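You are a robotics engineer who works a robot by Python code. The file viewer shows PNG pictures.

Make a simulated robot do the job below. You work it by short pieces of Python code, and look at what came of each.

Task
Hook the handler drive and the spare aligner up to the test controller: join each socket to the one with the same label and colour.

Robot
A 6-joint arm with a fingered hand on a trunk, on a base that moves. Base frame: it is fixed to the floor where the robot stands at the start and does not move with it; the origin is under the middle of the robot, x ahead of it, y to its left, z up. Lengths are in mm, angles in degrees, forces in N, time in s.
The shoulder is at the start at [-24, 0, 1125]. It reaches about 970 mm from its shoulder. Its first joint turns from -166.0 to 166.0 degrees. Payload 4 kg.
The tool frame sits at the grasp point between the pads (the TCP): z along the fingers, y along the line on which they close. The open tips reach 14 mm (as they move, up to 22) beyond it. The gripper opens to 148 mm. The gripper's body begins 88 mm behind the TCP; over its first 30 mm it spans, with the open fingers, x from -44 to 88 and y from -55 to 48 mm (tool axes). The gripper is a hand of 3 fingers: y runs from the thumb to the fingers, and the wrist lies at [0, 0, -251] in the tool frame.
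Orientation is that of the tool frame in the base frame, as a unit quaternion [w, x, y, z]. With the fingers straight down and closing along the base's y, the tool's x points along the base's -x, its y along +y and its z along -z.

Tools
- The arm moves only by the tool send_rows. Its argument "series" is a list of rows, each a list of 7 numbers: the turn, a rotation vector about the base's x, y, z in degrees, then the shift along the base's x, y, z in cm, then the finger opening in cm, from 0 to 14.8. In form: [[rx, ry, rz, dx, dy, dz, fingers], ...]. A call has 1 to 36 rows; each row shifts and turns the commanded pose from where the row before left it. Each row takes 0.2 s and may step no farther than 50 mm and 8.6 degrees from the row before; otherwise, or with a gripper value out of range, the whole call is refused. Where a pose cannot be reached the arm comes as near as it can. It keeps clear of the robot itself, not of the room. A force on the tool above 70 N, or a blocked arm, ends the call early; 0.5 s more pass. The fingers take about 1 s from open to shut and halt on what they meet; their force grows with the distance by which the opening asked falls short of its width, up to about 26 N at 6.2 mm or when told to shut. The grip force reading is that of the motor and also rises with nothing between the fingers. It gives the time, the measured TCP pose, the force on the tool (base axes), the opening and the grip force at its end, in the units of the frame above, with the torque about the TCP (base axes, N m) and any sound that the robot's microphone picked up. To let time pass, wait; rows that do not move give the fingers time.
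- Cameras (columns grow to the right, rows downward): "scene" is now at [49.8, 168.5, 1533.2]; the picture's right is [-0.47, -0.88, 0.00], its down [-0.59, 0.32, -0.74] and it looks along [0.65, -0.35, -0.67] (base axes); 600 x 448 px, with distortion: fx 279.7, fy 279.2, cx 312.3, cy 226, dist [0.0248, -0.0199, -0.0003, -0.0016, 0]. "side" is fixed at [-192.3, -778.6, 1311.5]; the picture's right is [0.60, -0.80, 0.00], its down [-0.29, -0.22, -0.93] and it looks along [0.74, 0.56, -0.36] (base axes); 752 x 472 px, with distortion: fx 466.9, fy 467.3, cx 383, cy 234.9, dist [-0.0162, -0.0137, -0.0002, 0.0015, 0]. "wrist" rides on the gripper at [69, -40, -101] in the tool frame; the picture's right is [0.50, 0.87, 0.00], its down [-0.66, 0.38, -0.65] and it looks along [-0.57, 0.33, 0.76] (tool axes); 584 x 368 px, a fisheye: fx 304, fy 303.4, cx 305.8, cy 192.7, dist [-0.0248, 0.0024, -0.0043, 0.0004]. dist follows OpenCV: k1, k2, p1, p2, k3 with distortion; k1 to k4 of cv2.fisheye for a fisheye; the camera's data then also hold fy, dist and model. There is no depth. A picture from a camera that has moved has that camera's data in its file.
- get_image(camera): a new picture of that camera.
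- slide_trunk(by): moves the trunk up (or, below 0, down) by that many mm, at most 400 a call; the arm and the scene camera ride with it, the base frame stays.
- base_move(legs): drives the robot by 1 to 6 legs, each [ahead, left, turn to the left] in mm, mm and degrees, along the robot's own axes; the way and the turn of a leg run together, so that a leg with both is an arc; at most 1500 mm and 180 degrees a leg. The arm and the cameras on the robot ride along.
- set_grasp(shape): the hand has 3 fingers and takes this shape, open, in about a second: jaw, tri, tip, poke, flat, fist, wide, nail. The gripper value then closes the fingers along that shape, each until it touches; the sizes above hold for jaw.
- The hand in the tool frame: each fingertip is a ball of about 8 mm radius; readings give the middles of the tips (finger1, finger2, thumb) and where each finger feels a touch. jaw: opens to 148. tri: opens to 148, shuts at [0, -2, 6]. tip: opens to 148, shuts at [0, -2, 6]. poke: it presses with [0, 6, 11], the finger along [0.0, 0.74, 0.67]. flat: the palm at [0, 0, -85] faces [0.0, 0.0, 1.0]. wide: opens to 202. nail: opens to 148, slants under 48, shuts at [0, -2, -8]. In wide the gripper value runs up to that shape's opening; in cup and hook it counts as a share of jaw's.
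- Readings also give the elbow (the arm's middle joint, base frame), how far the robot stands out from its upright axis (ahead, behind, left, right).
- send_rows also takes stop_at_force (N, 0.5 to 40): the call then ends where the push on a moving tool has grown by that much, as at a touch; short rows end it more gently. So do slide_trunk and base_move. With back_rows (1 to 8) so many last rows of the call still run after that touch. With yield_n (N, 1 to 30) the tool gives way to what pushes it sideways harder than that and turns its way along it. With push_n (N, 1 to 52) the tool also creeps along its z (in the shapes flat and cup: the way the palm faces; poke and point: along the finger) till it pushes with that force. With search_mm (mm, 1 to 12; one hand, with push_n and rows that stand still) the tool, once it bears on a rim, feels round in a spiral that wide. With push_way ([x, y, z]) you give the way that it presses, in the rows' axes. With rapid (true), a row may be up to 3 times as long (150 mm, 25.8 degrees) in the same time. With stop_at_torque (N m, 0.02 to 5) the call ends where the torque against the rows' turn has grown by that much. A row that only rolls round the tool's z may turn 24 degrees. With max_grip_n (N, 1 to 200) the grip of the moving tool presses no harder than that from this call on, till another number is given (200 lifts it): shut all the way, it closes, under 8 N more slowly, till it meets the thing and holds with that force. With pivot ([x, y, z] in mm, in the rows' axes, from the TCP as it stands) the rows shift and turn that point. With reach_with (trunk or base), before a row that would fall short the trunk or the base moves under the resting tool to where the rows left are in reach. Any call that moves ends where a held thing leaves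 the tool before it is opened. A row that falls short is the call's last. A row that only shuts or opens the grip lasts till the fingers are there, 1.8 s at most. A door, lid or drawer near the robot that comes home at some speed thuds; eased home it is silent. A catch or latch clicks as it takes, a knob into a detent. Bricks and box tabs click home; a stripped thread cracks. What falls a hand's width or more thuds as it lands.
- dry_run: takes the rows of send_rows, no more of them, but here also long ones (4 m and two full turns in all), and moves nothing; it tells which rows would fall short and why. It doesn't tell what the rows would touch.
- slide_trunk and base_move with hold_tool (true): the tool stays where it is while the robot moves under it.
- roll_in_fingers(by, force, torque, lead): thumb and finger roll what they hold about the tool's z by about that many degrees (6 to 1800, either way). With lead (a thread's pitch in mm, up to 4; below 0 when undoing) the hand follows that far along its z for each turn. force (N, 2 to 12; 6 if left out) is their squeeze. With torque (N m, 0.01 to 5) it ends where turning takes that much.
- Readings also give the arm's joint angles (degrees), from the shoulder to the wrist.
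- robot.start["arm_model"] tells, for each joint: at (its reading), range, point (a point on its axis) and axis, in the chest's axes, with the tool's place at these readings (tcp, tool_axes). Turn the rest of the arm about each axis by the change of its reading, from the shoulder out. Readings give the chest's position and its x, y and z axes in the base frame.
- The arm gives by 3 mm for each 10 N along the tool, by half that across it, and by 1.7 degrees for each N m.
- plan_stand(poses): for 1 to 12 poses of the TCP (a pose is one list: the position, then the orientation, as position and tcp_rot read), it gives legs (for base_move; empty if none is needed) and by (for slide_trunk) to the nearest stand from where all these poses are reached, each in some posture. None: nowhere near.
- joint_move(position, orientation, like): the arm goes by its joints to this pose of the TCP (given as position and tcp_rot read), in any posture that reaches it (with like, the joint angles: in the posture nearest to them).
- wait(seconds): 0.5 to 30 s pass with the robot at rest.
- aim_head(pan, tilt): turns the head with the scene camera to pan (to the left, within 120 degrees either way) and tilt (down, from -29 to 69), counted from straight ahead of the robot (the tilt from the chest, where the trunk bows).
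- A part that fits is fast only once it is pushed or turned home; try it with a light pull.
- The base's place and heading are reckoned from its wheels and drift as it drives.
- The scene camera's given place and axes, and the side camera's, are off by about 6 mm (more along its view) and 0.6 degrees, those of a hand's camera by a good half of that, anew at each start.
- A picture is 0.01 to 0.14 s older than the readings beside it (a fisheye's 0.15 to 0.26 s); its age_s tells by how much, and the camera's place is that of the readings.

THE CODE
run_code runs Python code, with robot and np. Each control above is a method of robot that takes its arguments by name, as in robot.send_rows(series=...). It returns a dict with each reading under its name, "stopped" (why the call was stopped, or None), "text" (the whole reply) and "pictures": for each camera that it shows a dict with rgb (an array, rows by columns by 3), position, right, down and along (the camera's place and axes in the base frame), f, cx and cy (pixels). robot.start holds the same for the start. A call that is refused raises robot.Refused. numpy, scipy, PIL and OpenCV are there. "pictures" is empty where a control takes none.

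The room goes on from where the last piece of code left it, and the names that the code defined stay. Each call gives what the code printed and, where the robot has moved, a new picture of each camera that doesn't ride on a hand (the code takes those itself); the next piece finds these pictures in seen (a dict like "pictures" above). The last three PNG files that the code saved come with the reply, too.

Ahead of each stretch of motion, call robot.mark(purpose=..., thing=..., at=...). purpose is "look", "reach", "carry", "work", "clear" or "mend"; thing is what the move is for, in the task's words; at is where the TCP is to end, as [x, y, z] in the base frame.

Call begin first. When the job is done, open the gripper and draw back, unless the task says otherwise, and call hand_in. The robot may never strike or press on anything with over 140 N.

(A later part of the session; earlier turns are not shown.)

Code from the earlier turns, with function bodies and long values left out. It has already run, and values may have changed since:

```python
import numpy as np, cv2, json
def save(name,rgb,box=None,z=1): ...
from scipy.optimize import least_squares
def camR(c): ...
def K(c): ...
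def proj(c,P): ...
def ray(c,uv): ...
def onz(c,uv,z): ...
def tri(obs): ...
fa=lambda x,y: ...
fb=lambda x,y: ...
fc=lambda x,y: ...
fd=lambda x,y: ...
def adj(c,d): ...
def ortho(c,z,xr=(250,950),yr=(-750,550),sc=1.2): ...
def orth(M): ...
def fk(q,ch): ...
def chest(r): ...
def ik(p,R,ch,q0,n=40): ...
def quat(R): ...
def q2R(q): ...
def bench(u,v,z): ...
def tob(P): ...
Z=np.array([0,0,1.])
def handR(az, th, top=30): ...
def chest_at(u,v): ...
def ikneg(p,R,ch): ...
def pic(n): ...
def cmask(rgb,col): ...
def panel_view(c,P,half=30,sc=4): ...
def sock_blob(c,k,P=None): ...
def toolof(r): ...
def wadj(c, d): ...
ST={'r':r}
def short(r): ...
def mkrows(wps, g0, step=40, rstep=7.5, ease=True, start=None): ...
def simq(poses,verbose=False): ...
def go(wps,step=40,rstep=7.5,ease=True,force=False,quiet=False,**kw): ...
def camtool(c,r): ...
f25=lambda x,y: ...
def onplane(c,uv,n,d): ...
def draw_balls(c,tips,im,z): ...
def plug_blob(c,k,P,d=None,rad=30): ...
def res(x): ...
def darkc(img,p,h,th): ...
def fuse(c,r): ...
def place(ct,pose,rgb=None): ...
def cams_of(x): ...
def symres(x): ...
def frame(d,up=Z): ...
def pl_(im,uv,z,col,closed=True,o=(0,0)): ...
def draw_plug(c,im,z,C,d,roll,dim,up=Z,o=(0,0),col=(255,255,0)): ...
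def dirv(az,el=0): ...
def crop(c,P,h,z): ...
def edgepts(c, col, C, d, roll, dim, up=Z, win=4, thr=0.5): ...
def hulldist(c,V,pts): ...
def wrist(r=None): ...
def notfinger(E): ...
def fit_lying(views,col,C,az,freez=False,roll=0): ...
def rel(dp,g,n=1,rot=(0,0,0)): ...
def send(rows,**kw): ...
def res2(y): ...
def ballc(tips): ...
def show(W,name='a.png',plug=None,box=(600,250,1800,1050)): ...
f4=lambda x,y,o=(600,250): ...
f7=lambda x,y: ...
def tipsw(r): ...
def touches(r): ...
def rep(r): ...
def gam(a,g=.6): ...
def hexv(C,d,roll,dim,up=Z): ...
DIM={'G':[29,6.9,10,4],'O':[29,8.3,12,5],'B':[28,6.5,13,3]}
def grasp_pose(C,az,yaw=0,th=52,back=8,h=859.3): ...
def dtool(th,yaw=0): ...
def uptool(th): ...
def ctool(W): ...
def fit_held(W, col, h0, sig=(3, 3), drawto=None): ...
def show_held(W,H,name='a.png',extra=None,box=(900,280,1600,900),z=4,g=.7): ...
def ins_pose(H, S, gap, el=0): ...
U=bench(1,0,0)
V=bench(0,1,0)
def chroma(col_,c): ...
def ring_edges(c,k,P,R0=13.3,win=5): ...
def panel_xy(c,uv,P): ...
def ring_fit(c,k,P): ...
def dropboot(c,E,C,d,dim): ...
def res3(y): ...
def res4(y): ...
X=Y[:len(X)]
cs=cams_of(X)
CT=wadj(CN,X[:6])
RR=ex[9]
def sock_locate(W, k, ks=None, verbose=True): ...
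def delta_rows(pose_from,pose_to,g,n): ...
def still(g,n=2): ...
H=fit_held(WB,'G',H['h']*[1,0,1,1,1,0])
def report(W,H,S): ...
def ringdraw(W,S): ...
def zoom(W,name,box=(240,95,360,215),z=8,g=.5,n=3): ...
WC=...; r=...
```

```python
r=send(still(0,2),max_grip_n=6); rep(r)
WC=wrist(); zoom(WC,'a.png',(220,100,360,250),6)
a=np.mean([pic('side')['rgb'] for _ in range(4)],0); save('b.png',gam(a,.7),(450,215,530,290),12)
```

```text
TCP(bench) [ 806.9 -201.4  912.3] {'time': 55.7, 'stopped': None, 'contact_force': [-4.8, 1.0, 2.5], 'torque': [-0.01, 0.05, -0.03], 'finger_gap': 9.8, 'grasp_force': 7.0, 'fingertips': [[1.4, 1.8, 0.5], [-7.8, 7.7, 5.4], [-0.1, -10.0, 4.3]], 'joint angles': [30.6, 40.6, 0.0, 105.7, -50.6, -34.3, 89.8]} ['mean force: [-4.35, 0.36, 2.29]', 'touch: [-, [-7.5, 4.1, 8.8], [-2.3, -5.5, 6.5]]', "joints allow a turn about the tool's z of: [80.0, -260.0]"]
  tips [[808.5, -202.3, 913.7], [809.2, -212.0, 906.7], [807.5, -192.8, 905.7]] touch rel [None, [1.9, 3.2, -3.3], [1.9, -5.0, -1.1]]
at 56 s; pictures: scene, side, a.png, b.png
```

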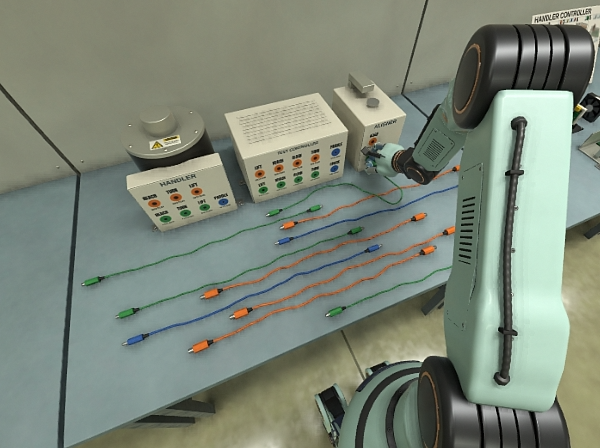

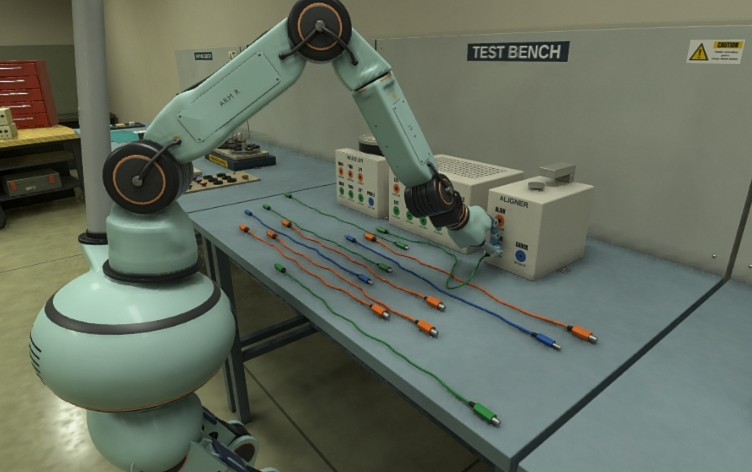

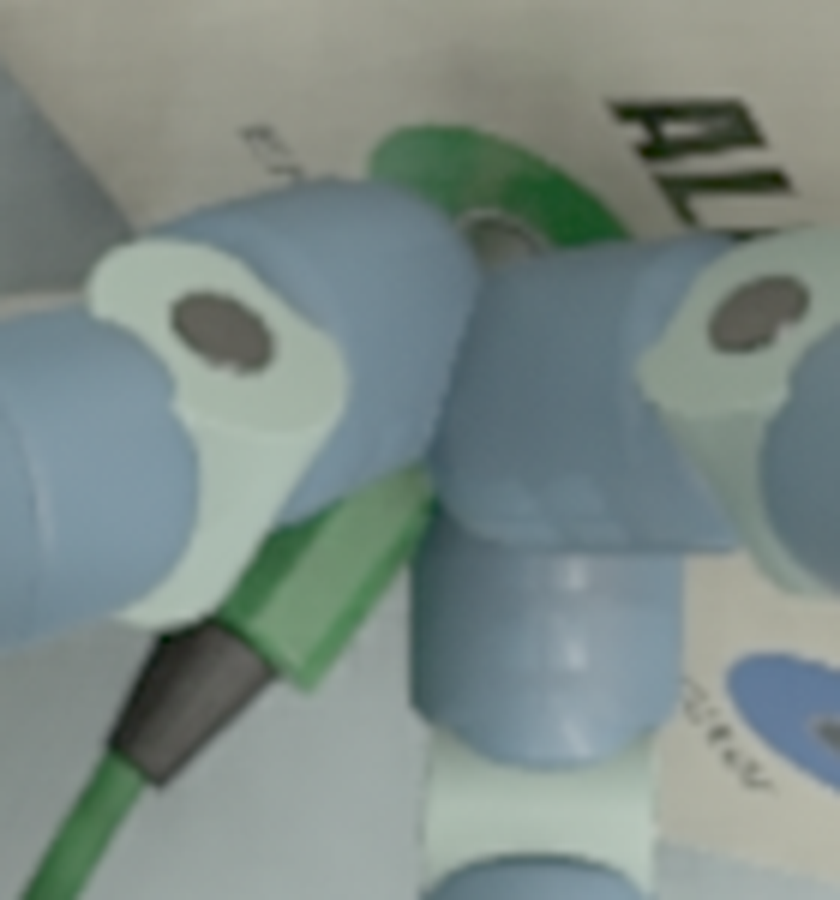

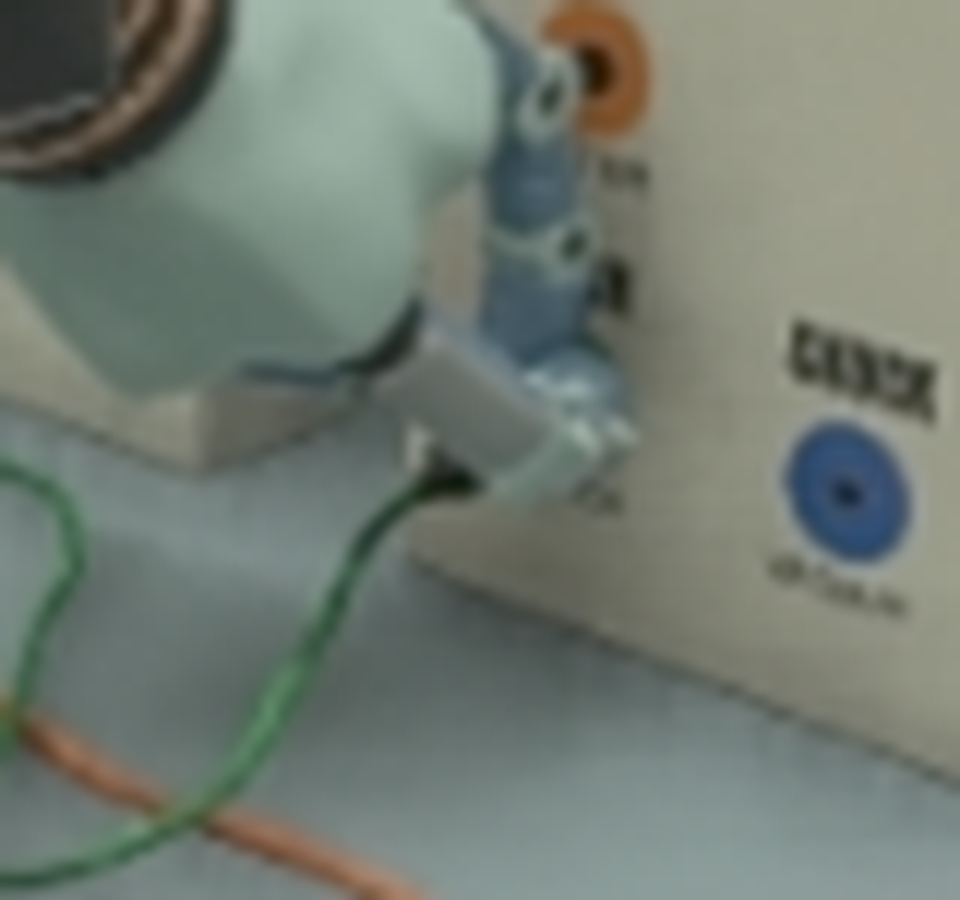

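```python
Dc=dict(cs['D'])
g_=lambda x,y,o,z:np.array((o[0]+(x+.5)/z-.5,o[1]+(y+.5)/z-.5))
S4=sock_locate(WC,'A_g')
B,e=tri([(WC,g_(138,765,(220,100),6)),(Dc,g_(420,488,(450,215),12))]); print(tob(B-S4),e,np.linalg.norm(B-S4))
d=(S4-B)/np.linalg.norm(S4-B); print('dir',tob(d)*57.3)
for L in(44,46,48,50,52): print(L,(proj(WC,S4-d*(L-12.5))[0]-(220,100)+.5)*6)
# size of the boot and pin from the settled view with the plug free in the hand
for nm,uv in(('boot end',(228,812)),('pin end',(578,310))):
    px=g_(uv[0]/1.5+900,uv[1]/1.5+280,(0,0),4); rr=ray(CT,px)[0]; A=np.c_[H['d'],-rr]; t=np.linalg.lstsq(A,CT['position']-H['C'],rcond=None)[0]; print(nm,t)
print(tob(WC['tips']@WC['pose'][1].T+WC['pose'][0]-S4))
```

```text
rings [('A_o', 54)] shift [-0.5  1.6  0.8] socket [ 826.3 -201.7  898.7]
[-46.5  -5.2  -7.1] [array([ 2.2, -0.3]), array([-0.4,  0.2])] 47.269725545810815
dir [56.3  6.3  8.6]
44 [275.4 586.7]
46 [259.7 608.9]
48 [244.  631.2]
50 [228.3 653.6]
52 [212.6 676. ]
boot end [-27.3 126.4]
pin end [ 24.5 150. ]
[[-17.8  -1.7  14.2]
 [-17.1 -11.4   7.2]
 [-18.9   7.8   6.2]]
at 56 s; pictures: none, as the robot has not moved
```

```python
robot.mark(purpose='mend',thing='green lead, aligner ALIGN socket',at=[float(a) for a in np.array(r['position'])-U*20])
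r=send(rel(-U*1.5,18)+rel((0,0,0),24)+still(30,3)); rep(r)
WC=wrist(); zoom(WC,'a.png',(220,100,360,250),6)
a=np.mean([pic('side')['rgb'] for _ in range(4)],0); save('b.png',gam(a,.7),(450,215,530,290),12)
```

```text
TCP(bench) [ 800.6 -201.9  910. ] {'time': 57.8, 'stopped': None, 'contact_force': [-12.0, 4.0, -3.4], 'torque': [-0.09, -0.2, 0.04], 'finger_gap': 29.6, 'grasp_force': 0.0, 'fingertips': [[17.3, 8.7, 3.9], [-19.3, 11.1, 6.1], [0.0, -23.9, 6.0]], 'joint angles': [30.8, 40.7, 0.0, 106.4, -49.9, -35.0, 88.8]} ['mean force: [-8.78, 2.42, -3.0]', 'touch: [[23.0, 10.0, 10.3], -, -]', "joints allow a turn about the tool's z of: [80.0, -260.0]"]
  tips [[815.3, -201.2, 923.2], [798.4, -221.1, 897.3], [798.8, -181.1, 896.9]] touch rel [[8.5, 1.5, 0.7], None, None]
at 58 s; pictures: scene, side, a.png, b.png
```

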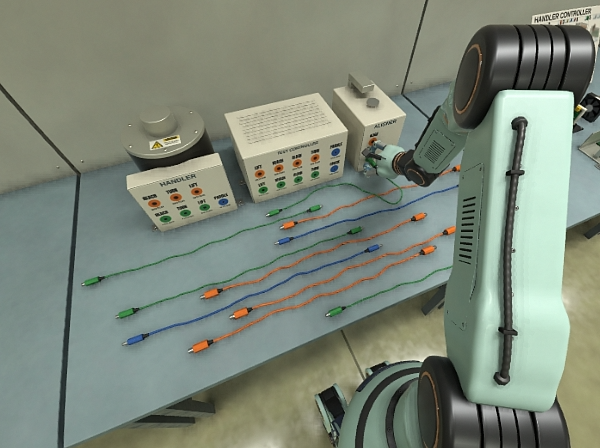

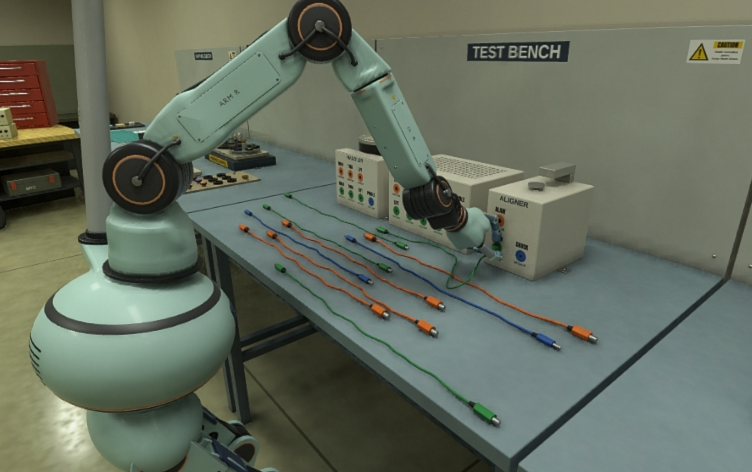

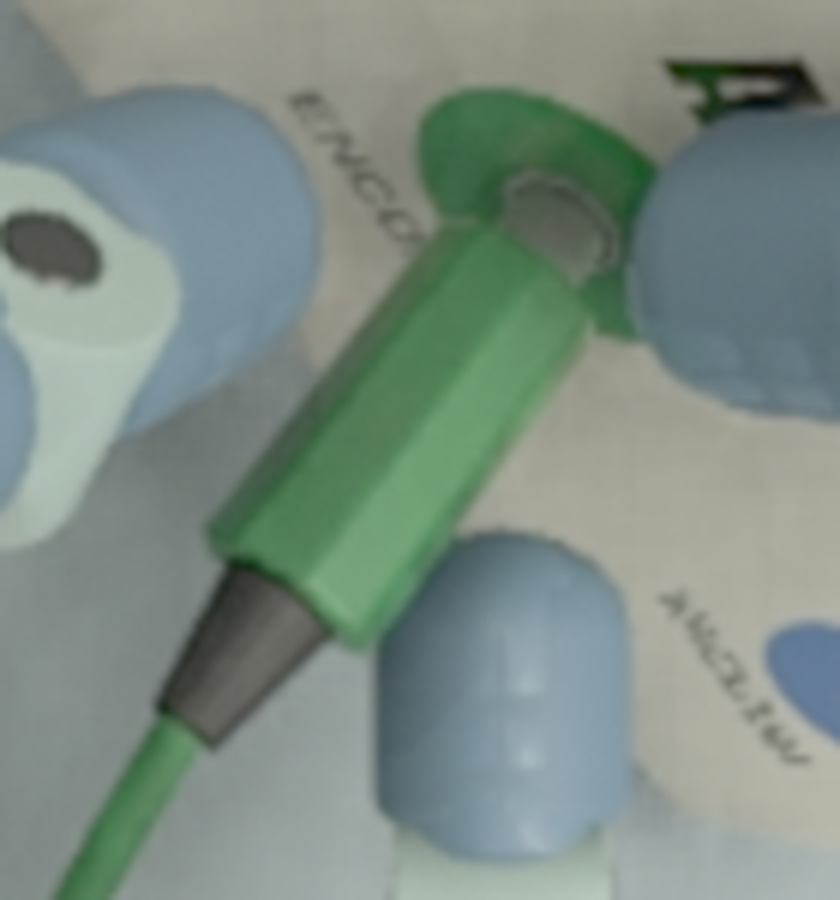

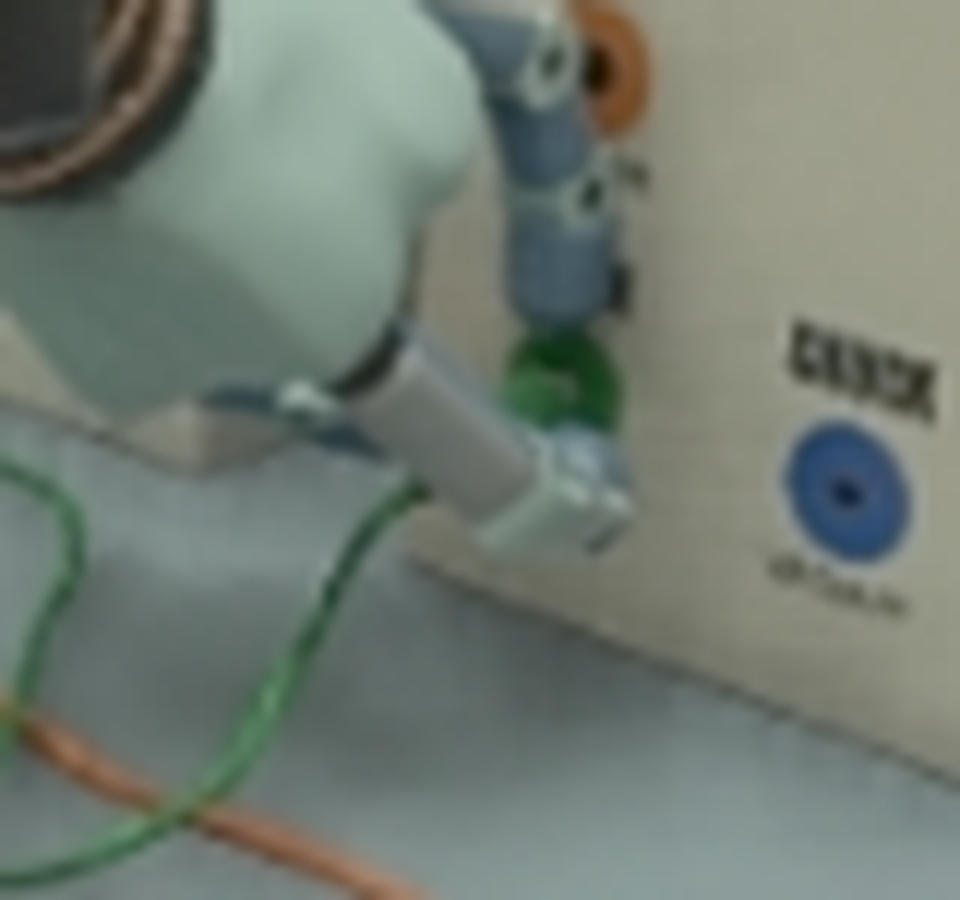

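```python
def fit_socketed(W,col,S,x0=(4,0,5,0),verbose=True,lat=.5):
    # x: pin depth, yaw, pitch, roll, and the axis' offset in the hole
    dim=DIM[col]; x=np.r_[x0,0,0].astype(float)
    def unpack(x):
        d=dirv(x[1],x[2]); return S+x[4]*V+x[5]*Z+d*(x[0]-dim[2]-dim[0]/2),d
    for win in(8,4,3):
        C,d=unpack(x); E=edgepts(W,col,C,d,x[3],dim,win=win); E=dropboot(W,E[notfinger(E)],C,d,dim)
        xy=panel_xy(W,E[:,:2],S); E=E[np.abs(np.linalg.norm(xy,axis=1)-RR)>1.5]
        def f(x):
            C,d=unpack(x); return np.r_[hulldist(W,hexv(C,d,x[3],dim),E[:,:2])/.7,x[4]/lat,x[5]/lat,x[1]/8,x[2]/8,x[3]/20]
        so=least_squares(f,x,loss='soft_l1' if win>5 else 'cauchy'); x=so.x
    C,d=unpack(x)
    if verbose: print('depth,yaw,pitch,roll',x,'n',len(E),'res',np.median(np.abs(so.fun[:len(E)])).round(2))
    return {'x':x,'C':C,'d':d,'col':col,'E':E,'S':S}
def show_sock(W,F,name='a.png',h=75,z=6):
    im,o=crop(W,F['C'],h,z); im=gam(im,.65); draw_plug(W,im,z,F['C'],F['d'],F['x'][3],DIM[F['col']],o=o)
    an=np.linspace(0,2*np.pi,50); pl_(im,proj(W,F['S']+RR*(np.cos(an)[:,None]*V+np.sin(an)[:,None]*Z)),z,(0,255,255),o=o)
    for e in F['E']: cv2.circle(im,tuple(np.round((e[:2]-o+.5)*z-.5).astype(int).tolist()),1,(255,0,0),-1)
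    save(name,im)
S4=sock_locate(WC,'A_g'); F=fit_socketed(WC,'G',S4,(4,5,9,0)); show_sock(WC,F,'b.png')
def tripod_pose(F,th=76,back=7):
    R=handR(0,th); P=F['C']-F['d']*back; return P-R@np.array([0,0,6.]),R
pt,Rt=tripod_pose(F); print(tob(pt))
p_,R_=WC['pose']
r=send(rel(-U*9,30,1)+delta_rows((p_-U*5,R_),(pt,Rt),30,4)+still(30)); rep(r)
WC=wrist(); S4=sock_locate(WC,'A_g'); F=fit_socketed(WC,'G',S4,F['x'][:4]); show_sock(WC,F)
print(tob(WC['tips']@WC['pose'][1].T+WC['pose'][0]-F['C']))
```

```text
rings [('A_o', 37)] shift [-1.6  0.7  1.2] socket [ 825.2 -202.7  899.2]
depth,yaw,pitch,roll [ 2.9  2.8  6.   1.7 -0.  -0. ] n 95 res 0.34
[ 791.1 -204.1  897.6]
TCP(bench) [ 793.3 -203.3  898.9] {'time': 59.4, 'stopped': None, 'contact_force': [0.1, 0.3, 0.4], 'torque': [0.03, 0.02, 0.01], 'finger_gap': 29.7, 'grasp_force': 0.1, 'fingertips': [[21.2, 11.5, 6.0], [-20.4, 12.5, 6.8], [0.0, -23.9, 6.0]], 'joint angles': [33.8, 51.9, 0.0, 109.9, -36.5, -68.6, 70.7]} ['mean force: [0.06, -0.11, 0.74]', "joints allow a turn about the tool's z of: [100.0, -240.0]"]
  tips [[805.1, -202.7, 920.8], [797.1, -224.4, 886.2], [796.3, -182.7, 885.8]] touch rel [None, None, None]
rings [('A_o', 60), ('A_g', 40)] shift [-0.1  0.8  1.2] socket [ 826.8 -202.6  899.2]
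depth,yaw,pitch,roll [ 1.8  3.9  6.5 -5.   0.9  0.5] n 89 res 0.24
[[  0.6  -0.5  23.7]
 [ -7.3 -22.2 -10.9]
 [ -8.1  19.5 -11.3]]
at 59 s; pictures: scene, side, b.png, a.png
```

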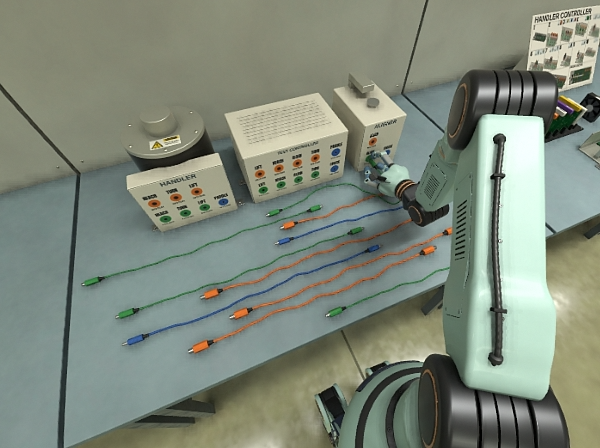

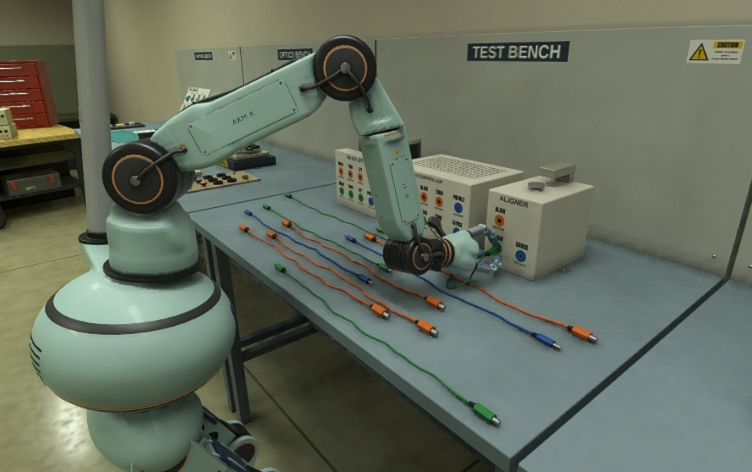

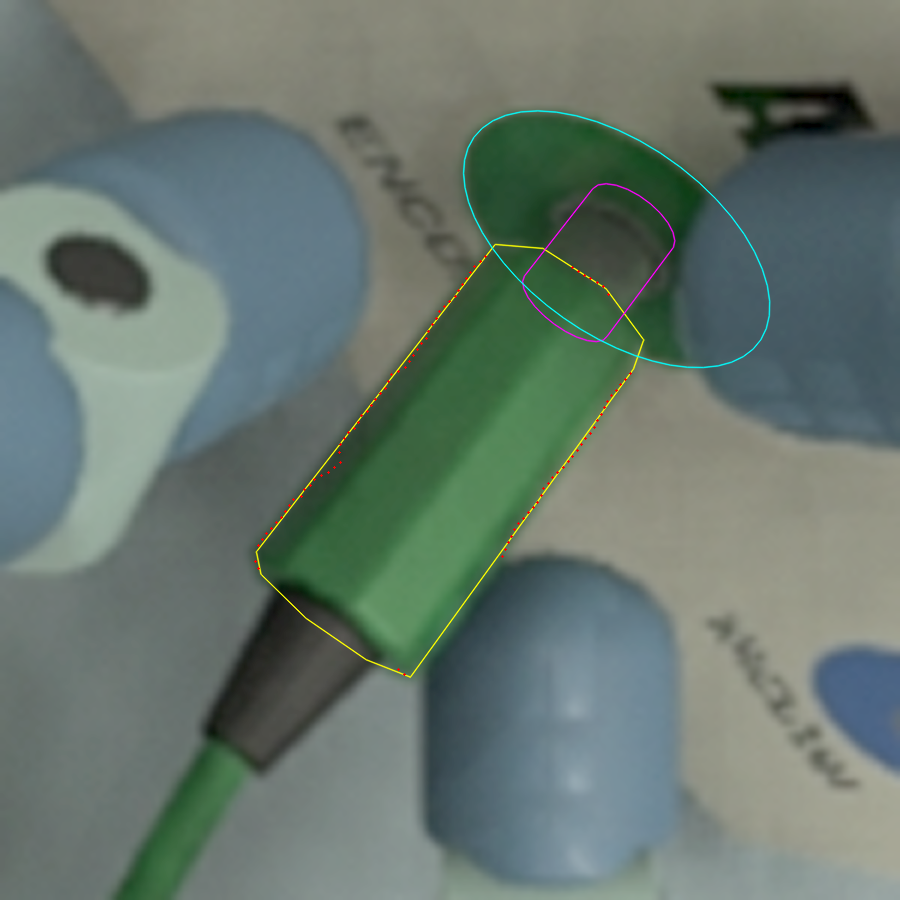

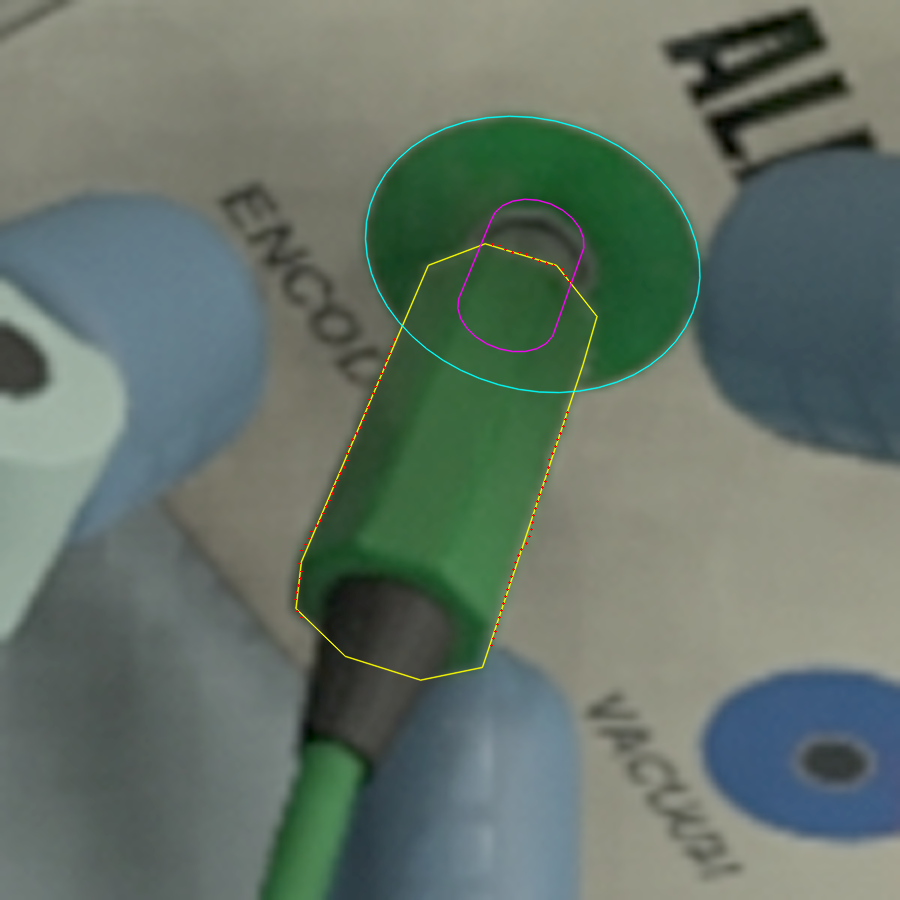

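```python
r=send(rel(bench(-2,1,0),24)+still(0,3),max_grip_n=5); rep(r)
r=send(rel(bench(0,1,2),0,2)+still(0,1),max_grip_n=200); rep(r)
WC=wrist(); zoom(WC,'a.png',(220,100,360,250),6)
robot.mark(purpose='work',thing='green lead, aligner ALIGN socket',at=[float(a) for a in np.array(r['position'])+U*8])
for i in range(3):
    r=send(rel(U*2.5,0,2)+still(0,2),stop_at_force=20); print(tipsw(r).mean(0))
    if r['stopped']: break
WC=wrist(); zoom(WC,'b.png',(220,100,360,250),6)
```

```text
TCP(bench) [ 790.8 -201.9  898.6] {'time': 60.9, 'stopped': None, 'contact_force': [0.1, -0.1, 0.1], 'torque': [-0.01, 0.0, 0.03], 'finger_gap': 10.2, 'grasp_force': 3.7, 'fingertips': [[11.5, 7.0, 6.3], [-11.6, 7.6, 5.8], [0.7, -12.5, 6.3]], 'joint angles': [33.8, 51.8, 0.0, 110.4, -36.6, -68.9, 70.5]} ['mean force: [-0.8, -0.1, 0.0]', 'touch: [[6.3, 3.5, 7.5], [-7.5, 4.8, 5.2], [-1.2, -7.7, 6.0]]', "joints allow a turn about the tool's z of: [100.0, -240.0]"]
  tips [[800.2, -202.2, 910.1], [794.9, -214.3, 891.2], [795.6, -190.8, 891.5]] touch rel [[-0.4, 0.4, -6.4], [-0.0, 4.5, 2.2], [-0.1, -5.1, 0.8]]
TCP(bench) [ 792.1 -202.4  901. ] {'time': 62.0, 'stopped': None, 'contact_force': [2.5, -2.0, -0.7], 'torque': [0.0, -0.01, -0.01], 'finger_gap': 11.0, 'grasp_force': 26.2, 'fingertips': [[10.2, 5.9, 4.5], [-11.0, 7.7, 6.1], [0.3, -10.3, 5.4]], 'joint angles': [33.7, 51.4, 0.0, 110.7, -36.4, -68.8, 70.5]} ['touch: [[6.3, 4.2, 6.5], [-7.1, 5.6, 5.7], [-0.7, -6.6, 5.7]]', "joints allow a turn about the tool's z of: [100.0, -240.0]"]
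  tips [[799.3, -202.4, 911.3], [796.6, -214.6, 894.0], [796.2, -193.3, 894.9]] touch rel [[0.9, -0.5, -4.6], [0.2, 3.8, 2.4], [0.5, -3.7, 0.9]]
TCP(bench) [ 791.7 -201.3  901.6] {'time': 63.0, 'stopped': None, 'contact_force': [-2.1, 0.3, 0.8], 'torque': [-0.03, -0.01, -0.05], 'finger_gap': 11.3, 'grasp_force': 26.0, 'fingertips': [[10.2, 5.9, 4.5], [-11.5, 6.8, 3.8], [0.3, -10.3, 5.4]], 'joint angles': [33.6, 51.5, 0.0, 110.5, -36.3, -68.7, 70.5]} ['mean force: [-2.74, -0.26, 0.89]', 'touch: [[6.6, 4.0, 5.7], [-7.7, 5.7, 4.6], [-2.3, -5.6, 4.9]]', "joints allow a turn about the tool's z of: [100.0, -240.0]"]
[ 796.2 -202.1  900.6]
TCP(bench) [ 792.7 -201.4  902.2] {'time': 64.0, 'stopped': None, 'contact_force': [-4.5, 0.3, -0.3], 'torque': [0.01, 0.02, -0.04], 'finger_gap': 11.9, 'grasp_force': 26.2, 'fingertips': [[10.1, 5.3, 5.4], [-11.5, 6.8, 3.8], [0.3, -10.3, 5.4]], 'joint angles': [33.6, 51.4, 0.0, 110.4, -36.3, -68.5, 70.6]} ['mean force: [-5.03, 0.41, 0.23]', 'touch: [[6.4, 4.4, 6.0], [-7.5, 4.5, 4.8], [-1.7, -6.5, 3.8]]', "joints allow a turn about the tool's z of: [100.0, -240.0]"]
[ 797.4 -202.1  901. ]
TCP(bench) [ 793.4 -200.9  902.8] {'time': 65.0, 'stopped': None, 'contact_force': [-8.4, 1.2, -0.3], 'torque': [0.01, 0.04, -0.02], 'finger_gap': 11.9, 'grasp_force': 25.9, 'fingertips': [[10.1, 5.3, 5.4], [-11.5, 6.8, 3.8], [0.3, -10.3, 5.4]], 'joint angles': [33.5, 51.5, 0.0, 110.1, -36.3, -68.2, 70.8]} ['mean force: [-8.49, 1.43, 0.27]', 'touch: [[6.7, 4.5, 6.1], [-7.5, 4.3, 5.3], [-2.5, -5.9, 3.8]]', "joints allow a turn about the tool's z of: [100.0, -240.0]"]
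[ 798.1 -201.7  901.6]
at 65 s; pictures: scene, side, a.png, b.png
```

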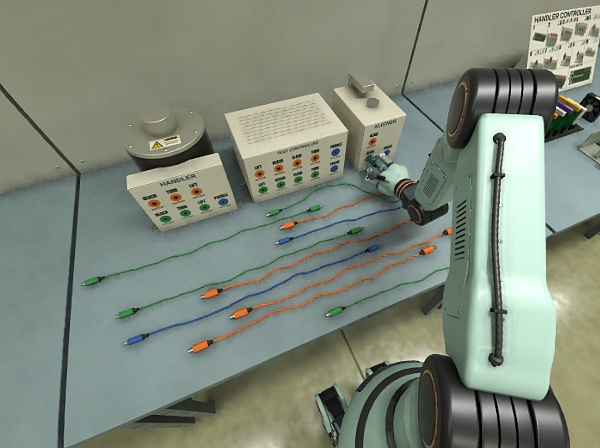

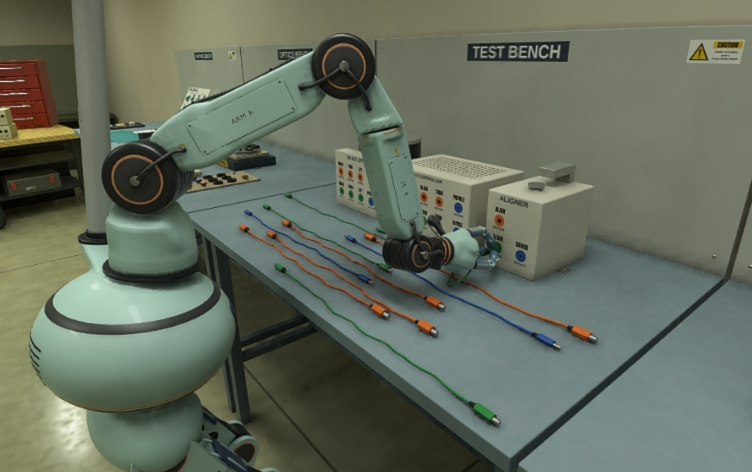

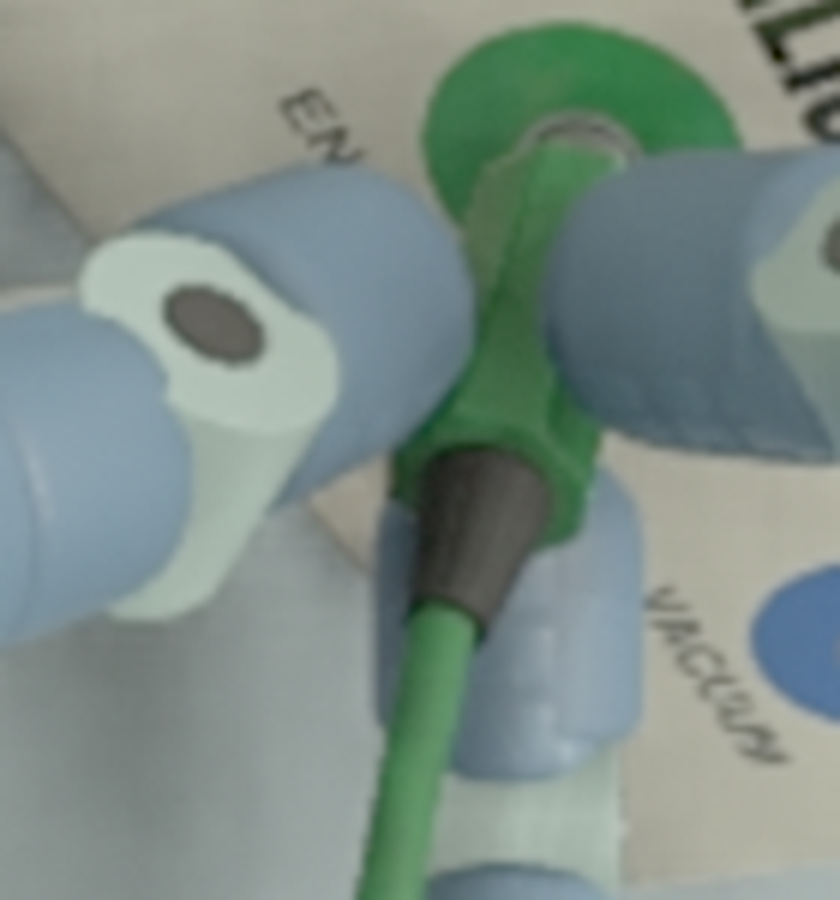

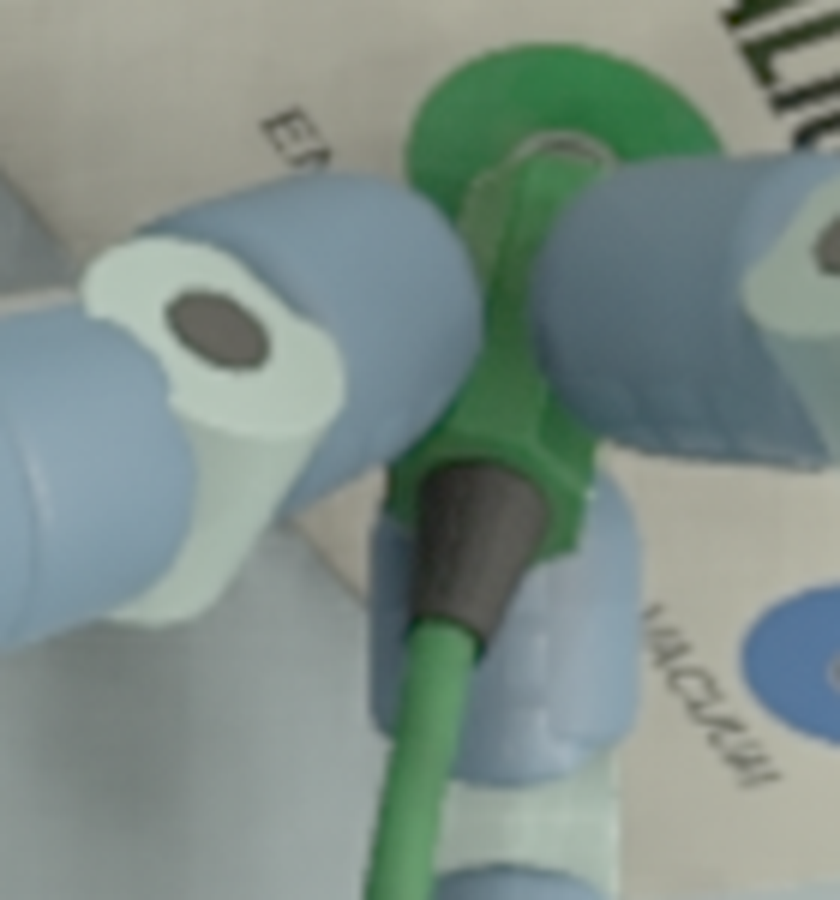

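```python
r=send(rel(bench(1,-.8,-2.2),0,2)+still(0,2),stop_at_force=14); print(tipsw(r).mean(0))
for i in range(4):
    r=send(rel(bench(2.5,-.2,-.5),0,2)+still(0,2),stop_at_force=14); print(tipsw(r).mean(0))
    if r['stopped'] or r['contact_force']@U<-20: break
WC=wrist(); zoom(WC,'b.png',(220,100,360,250),6)
```

```text
TCP(bench) [ 793.7 -201.   901.6] {'time': 66.0, 'stopped': None, 'contact_force': [-9.2, 3.7, 2.8], 'torque': [-0.07, -0.09, -0.01], 'finger_gap': 11.9, 'grasp_force': 26.1, 'fingertips': [[9.9, 6.3, 5.6], [-11.5, 6.8, 3.8], [-0.5, -10.8, 3.7]], 'joint angles': [33.5, 51.9, 0.0, 109.8, -36.4, -68.5, 70.7]} ['mean force: [-8.63, 3.53, 3.67]', 'touch: [[6.0, 4.5, 7.1], [-6.9, 4.8, 4.1], [-2.1, -6.2, 4.6]]', "joints allow a turn about the tool's z of: [100.0, -240.0]"]
[ 797.9 -202.   900.3]
TCP(bench) [ 796.7 -202.1  900.7] {'time': 67.0, 'stopped': None, 'contact_force': [-9.8, 2.5, 4.7], 'torque': [-0.02, -0.11, 0.01], 'finger_gap': 11.9, 'grasp_force': 26.6, 'fingertips': [[9.9, 6.3, 5.6], [-11.5, 6.8, 3.8], [-0.5, -10.8, 3.7]], 'joint angles': [33.3, 52.1, 0.0, 109.3, -36.2, -68.4, 70.8]} ['mean force: [-9.25, 3.35, 5.22]', 'touch: [[6.4, 5.1, 7.8], [-7.2, 5.3, 3.7], [-2.2, -5.3, 4.3]]', "joints allow a turn about the tool's z of: [100.0, -240.0]"]
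[ 800.9 -203.1  899.4]
TCP(bench) [ 798.5 -202.6  901.4] {'time': 68.0, 'stopped': None, 'contact_force': [-11.6, 4.8, 5.6], 'torque': [-0.02, -0.16, 0.03], 'finger_gap': 11.9, 'grasp_force': 26.5, 'fingertips': [[9.9, 6.3, 5.6], [-11.5, 6.8, 3.8], [-0.5, -10.8, 3.7]], 'joint angles': [33.2, 52.2, 0.0, 108.9, -36.1, -68.1, 71.0]} ['mean force: [-11.27, 4.7, 5.9]', 'touch: [[6.1, 4.5, 7.6], [-6.9, 4.9, 4.3], [-2.6, -5.5, 4.1]]', "joints allow a turn about the tool's z of: [100.0, -240.0]", 'heard: snap']
[ 802.7 -203.6  900.1]
TCP(bench) [ 798.9 -202.8  901.4] {'time': 69.0, 'stopped': None, 'contact_force': [-17.0, 7.8, 8.9], 'torque': [-0.02, -0.19, 0.0], 'finger_gap': 11.9, 'grasp_force': 26.2, 'fingertips': [[9.8, 7.0, 3.0], [-11.5, 6.8, 3.8], [0.1, -11.0, 5.4]], 'joint angles': [33.1, 52.3, 0.0, 108.7, -36.1, -68.1, 71.1]} ['mean force: [-15.99, 7.09, 8.26]', 'touch: [[6.6, 5.3, 8.3], [-7.4, 5.0, 4.3], [-2.1, -7.8, 4.6]]', "joints allow a turn about the tool's z of: [100.0, -240.0]"]
[ 802.8 -203.9  900.4]
TCP(bench) [ 798.9 -201.4  900.5] {'time': 70.0, 'stopped': None, 'contact_force': [-19.2, 8.0, 8.7], 'torque': [0.0, -0.21, 0.04], 'finger_gap': 12.0, 'grasp_force': 26.6, 'fingertips': [[10.0, 5.1, 3.6], [-11.5, 6.8, 3.8], [0.1, -11.0, 5.4]], 'joint angles': [33.2, 52.3, 0.0, 108.6, -36.2, -68.0, 71.2]} ['mean force: [-18.5, 9.26, 8.37]', 'touch: [[6.1, 5.1, 8.3], [-7.2, 5.1, 4.2], [-1.5, -7.4, 5.3]]', "joints allow a turn about the tool's z of: [100.0, -240.0]"]
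[ 802.9 -202.   899.2]
at 70 s; pictures: scene, side, b.png
```

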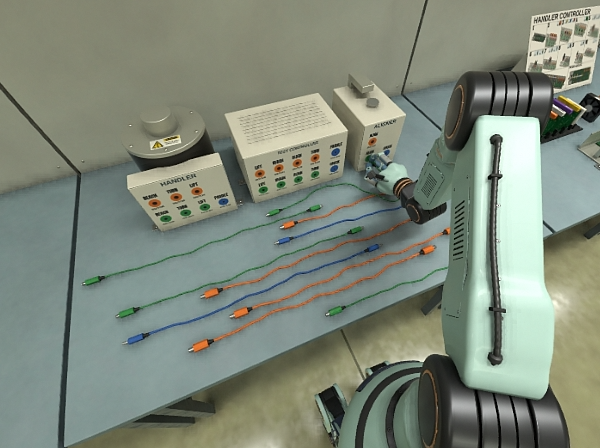

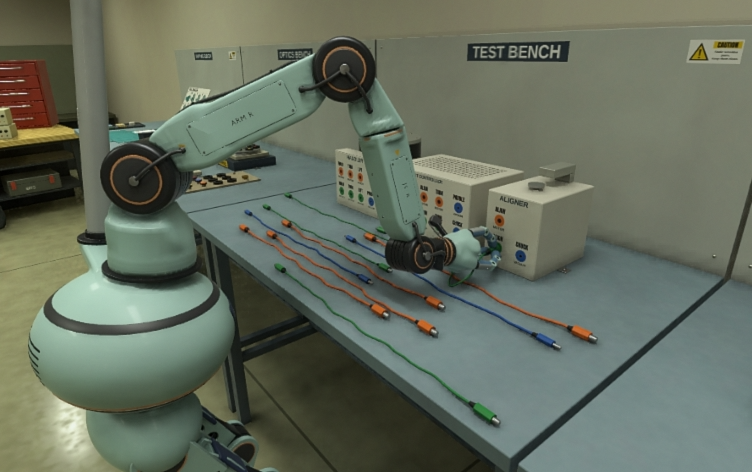

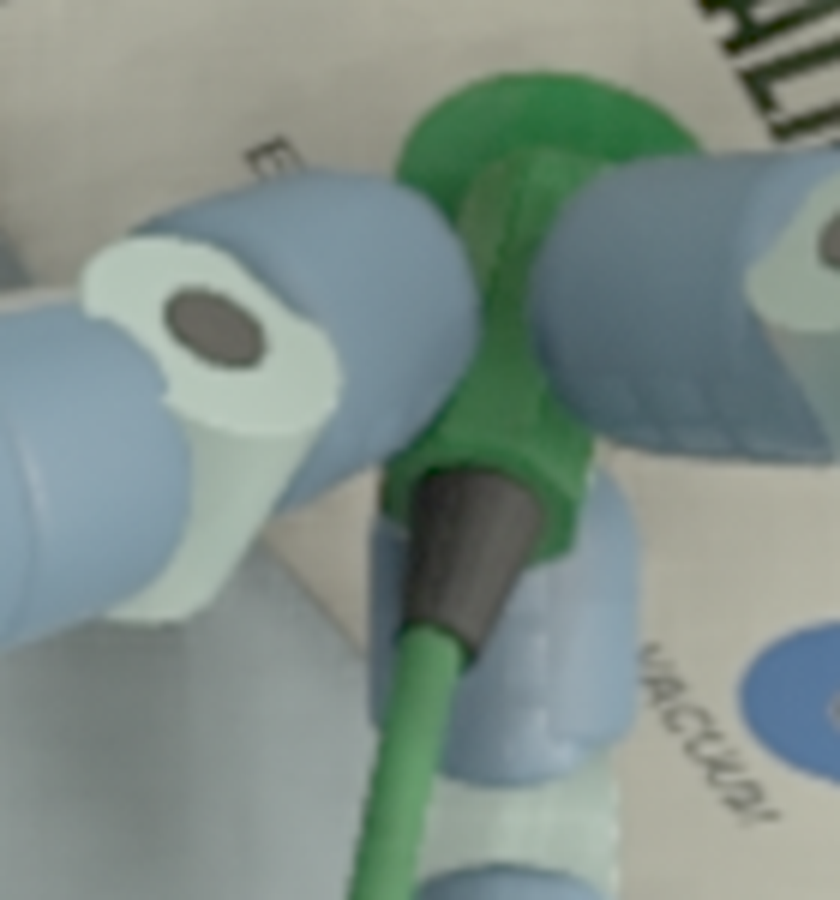

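```python
robot.mark(purpose='clear',thing='green lead, aligner ALIGN socket',at=[float(a) for a in bench(745,-195,945)])
r=send(rel(bench(-8,1.5,3),0,2)+rel(bench(-2,0,0),28,1)+still(28,1)+rel(bench(-14,0,2),28,1)+rel(bench(-34,6,42),28,2)+still(28,2)); rep(r)
DONE={'A_g':'G'}
WC=wrist(); S4=sock_locate(WC,'A_g'); F=fit_socketed(WC,'G',S4,(9,0,0,0)); show_sock(WC,F,'b.png',h=60)
def scene():
    c=pic('scene'); o=wadj(c,X[6:12]); o['rgb']=np.mean([c['rgb']]+[pic('scene')['rgb'] for _ in range(3)],0).astype(np.uint8); return o
def side():
    o=dict(cs['D']); o['rgb']=np.mean([pic('side')['rgb'] for _ in range(3)],0).astype(np.uint8); return o
def plan(c,name='a.png',ur=(370,850),vr=(-560,690),sc=1.25,z=856,marks=()):
    us=np.arange(ur[1],ur[0],-1/sc); vs=np.arange(vr[1],vr[0],-1/sc); Vv,Uu=np.meshgrid(vs,us)
    uv=proj(c,bench(Uu.ravel(),Vv.ravel(),np.full(Uu.size,z)).T).astype(np.float32)
    im=cv2.remap(c['rgb'],uv[:,0].reshape(Uu.shape),uv[:,1].reshape(Uu.shape),cv2.INTER_CUBIC)
    stp=100 if sc<2 else 20
    for v in range(int(np.ceil(vr[0]/stp))*stp,int(vr[1]),stp): x=int((vr[1]-v)*sc); cv2.line(im,(x,0),(x,8),(0,0,0),1); cv2.putText(im,str(v),(x-12,20),0,.4,(0,0,0),1)
    for u in range(int(np.ceil(ur[0]/stp))*stp,int(ur[1]),stp): y=int((ur[1]-u)*sc); cv2.line(im,(0,y),(8,y),(0,0,0),1); cv2.putText(im,str(u),(10,y+4),0,.4,(0,0,0),1)
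    for C,az in marks:
        b=tob(np.array([C-dirv(az)*15,C+dirv(az)*25])); pts=np.c_[(vr[1]-b[:,1])*sc,(ur[1]-b[:,0])*sc].astype(int); cv2.arrowedLine(im,tuple(pts[0].tolist()),tuple(pts[1].tolist()),(255,255,0),1,cv2.LINE_AA)
    save(name,im)
Sc=scene(); p,e,n=fit_lying([Sc],'G',bench(773,143,857.4),90); print(tob(p[:3]),p[3],e,n)
plan(Sc,marks=[(p[:3],p[3])])
```

```text
TCP(bench) [ 751.4 -194.3  946. ] {'time': 72.0, 'stopped': None, 'contact_force': [-0.9, -0.1, -0.3], 'torque': [0.04, 0.0, 0.03], 'finger_gap': 28.0, 'grasp_force': 0.0, 'fingertips': [[19.3, 10.5, 6.4], [-19.8, 10.6, 5.6], [-0.3, -21.5, 6.1]], 'joint angles': [36.7, 43.3, 0.0, 120.3, -39.6, -70.5, 70.2]} ['mean force: [-0.53, 0.13, 0.04]', "joints allow a turn about the tool's z of: [100.0, -240.0]"]
  tips [[762.9, -193.7, 965.7], [754.0, -213.4, 933.2], [754.5, -175.9, 933.8]] touch rel [None, None, None]
rings [('A_o', 60), ('A_g', 40)] shift [0.7 0.3 0.5] socket [ 827.5 -203.2  898.4]
depth,yaw,pitch,roll [ 3.5  2.6 -2.2 -2.1 -0.   0. ] n 2 res 0.3
[767.4 146.1 857.4] 90.68090695907647 0.10589095411347671 [16]
at 72 s; pictures: scene, side, b.png, a.png
```

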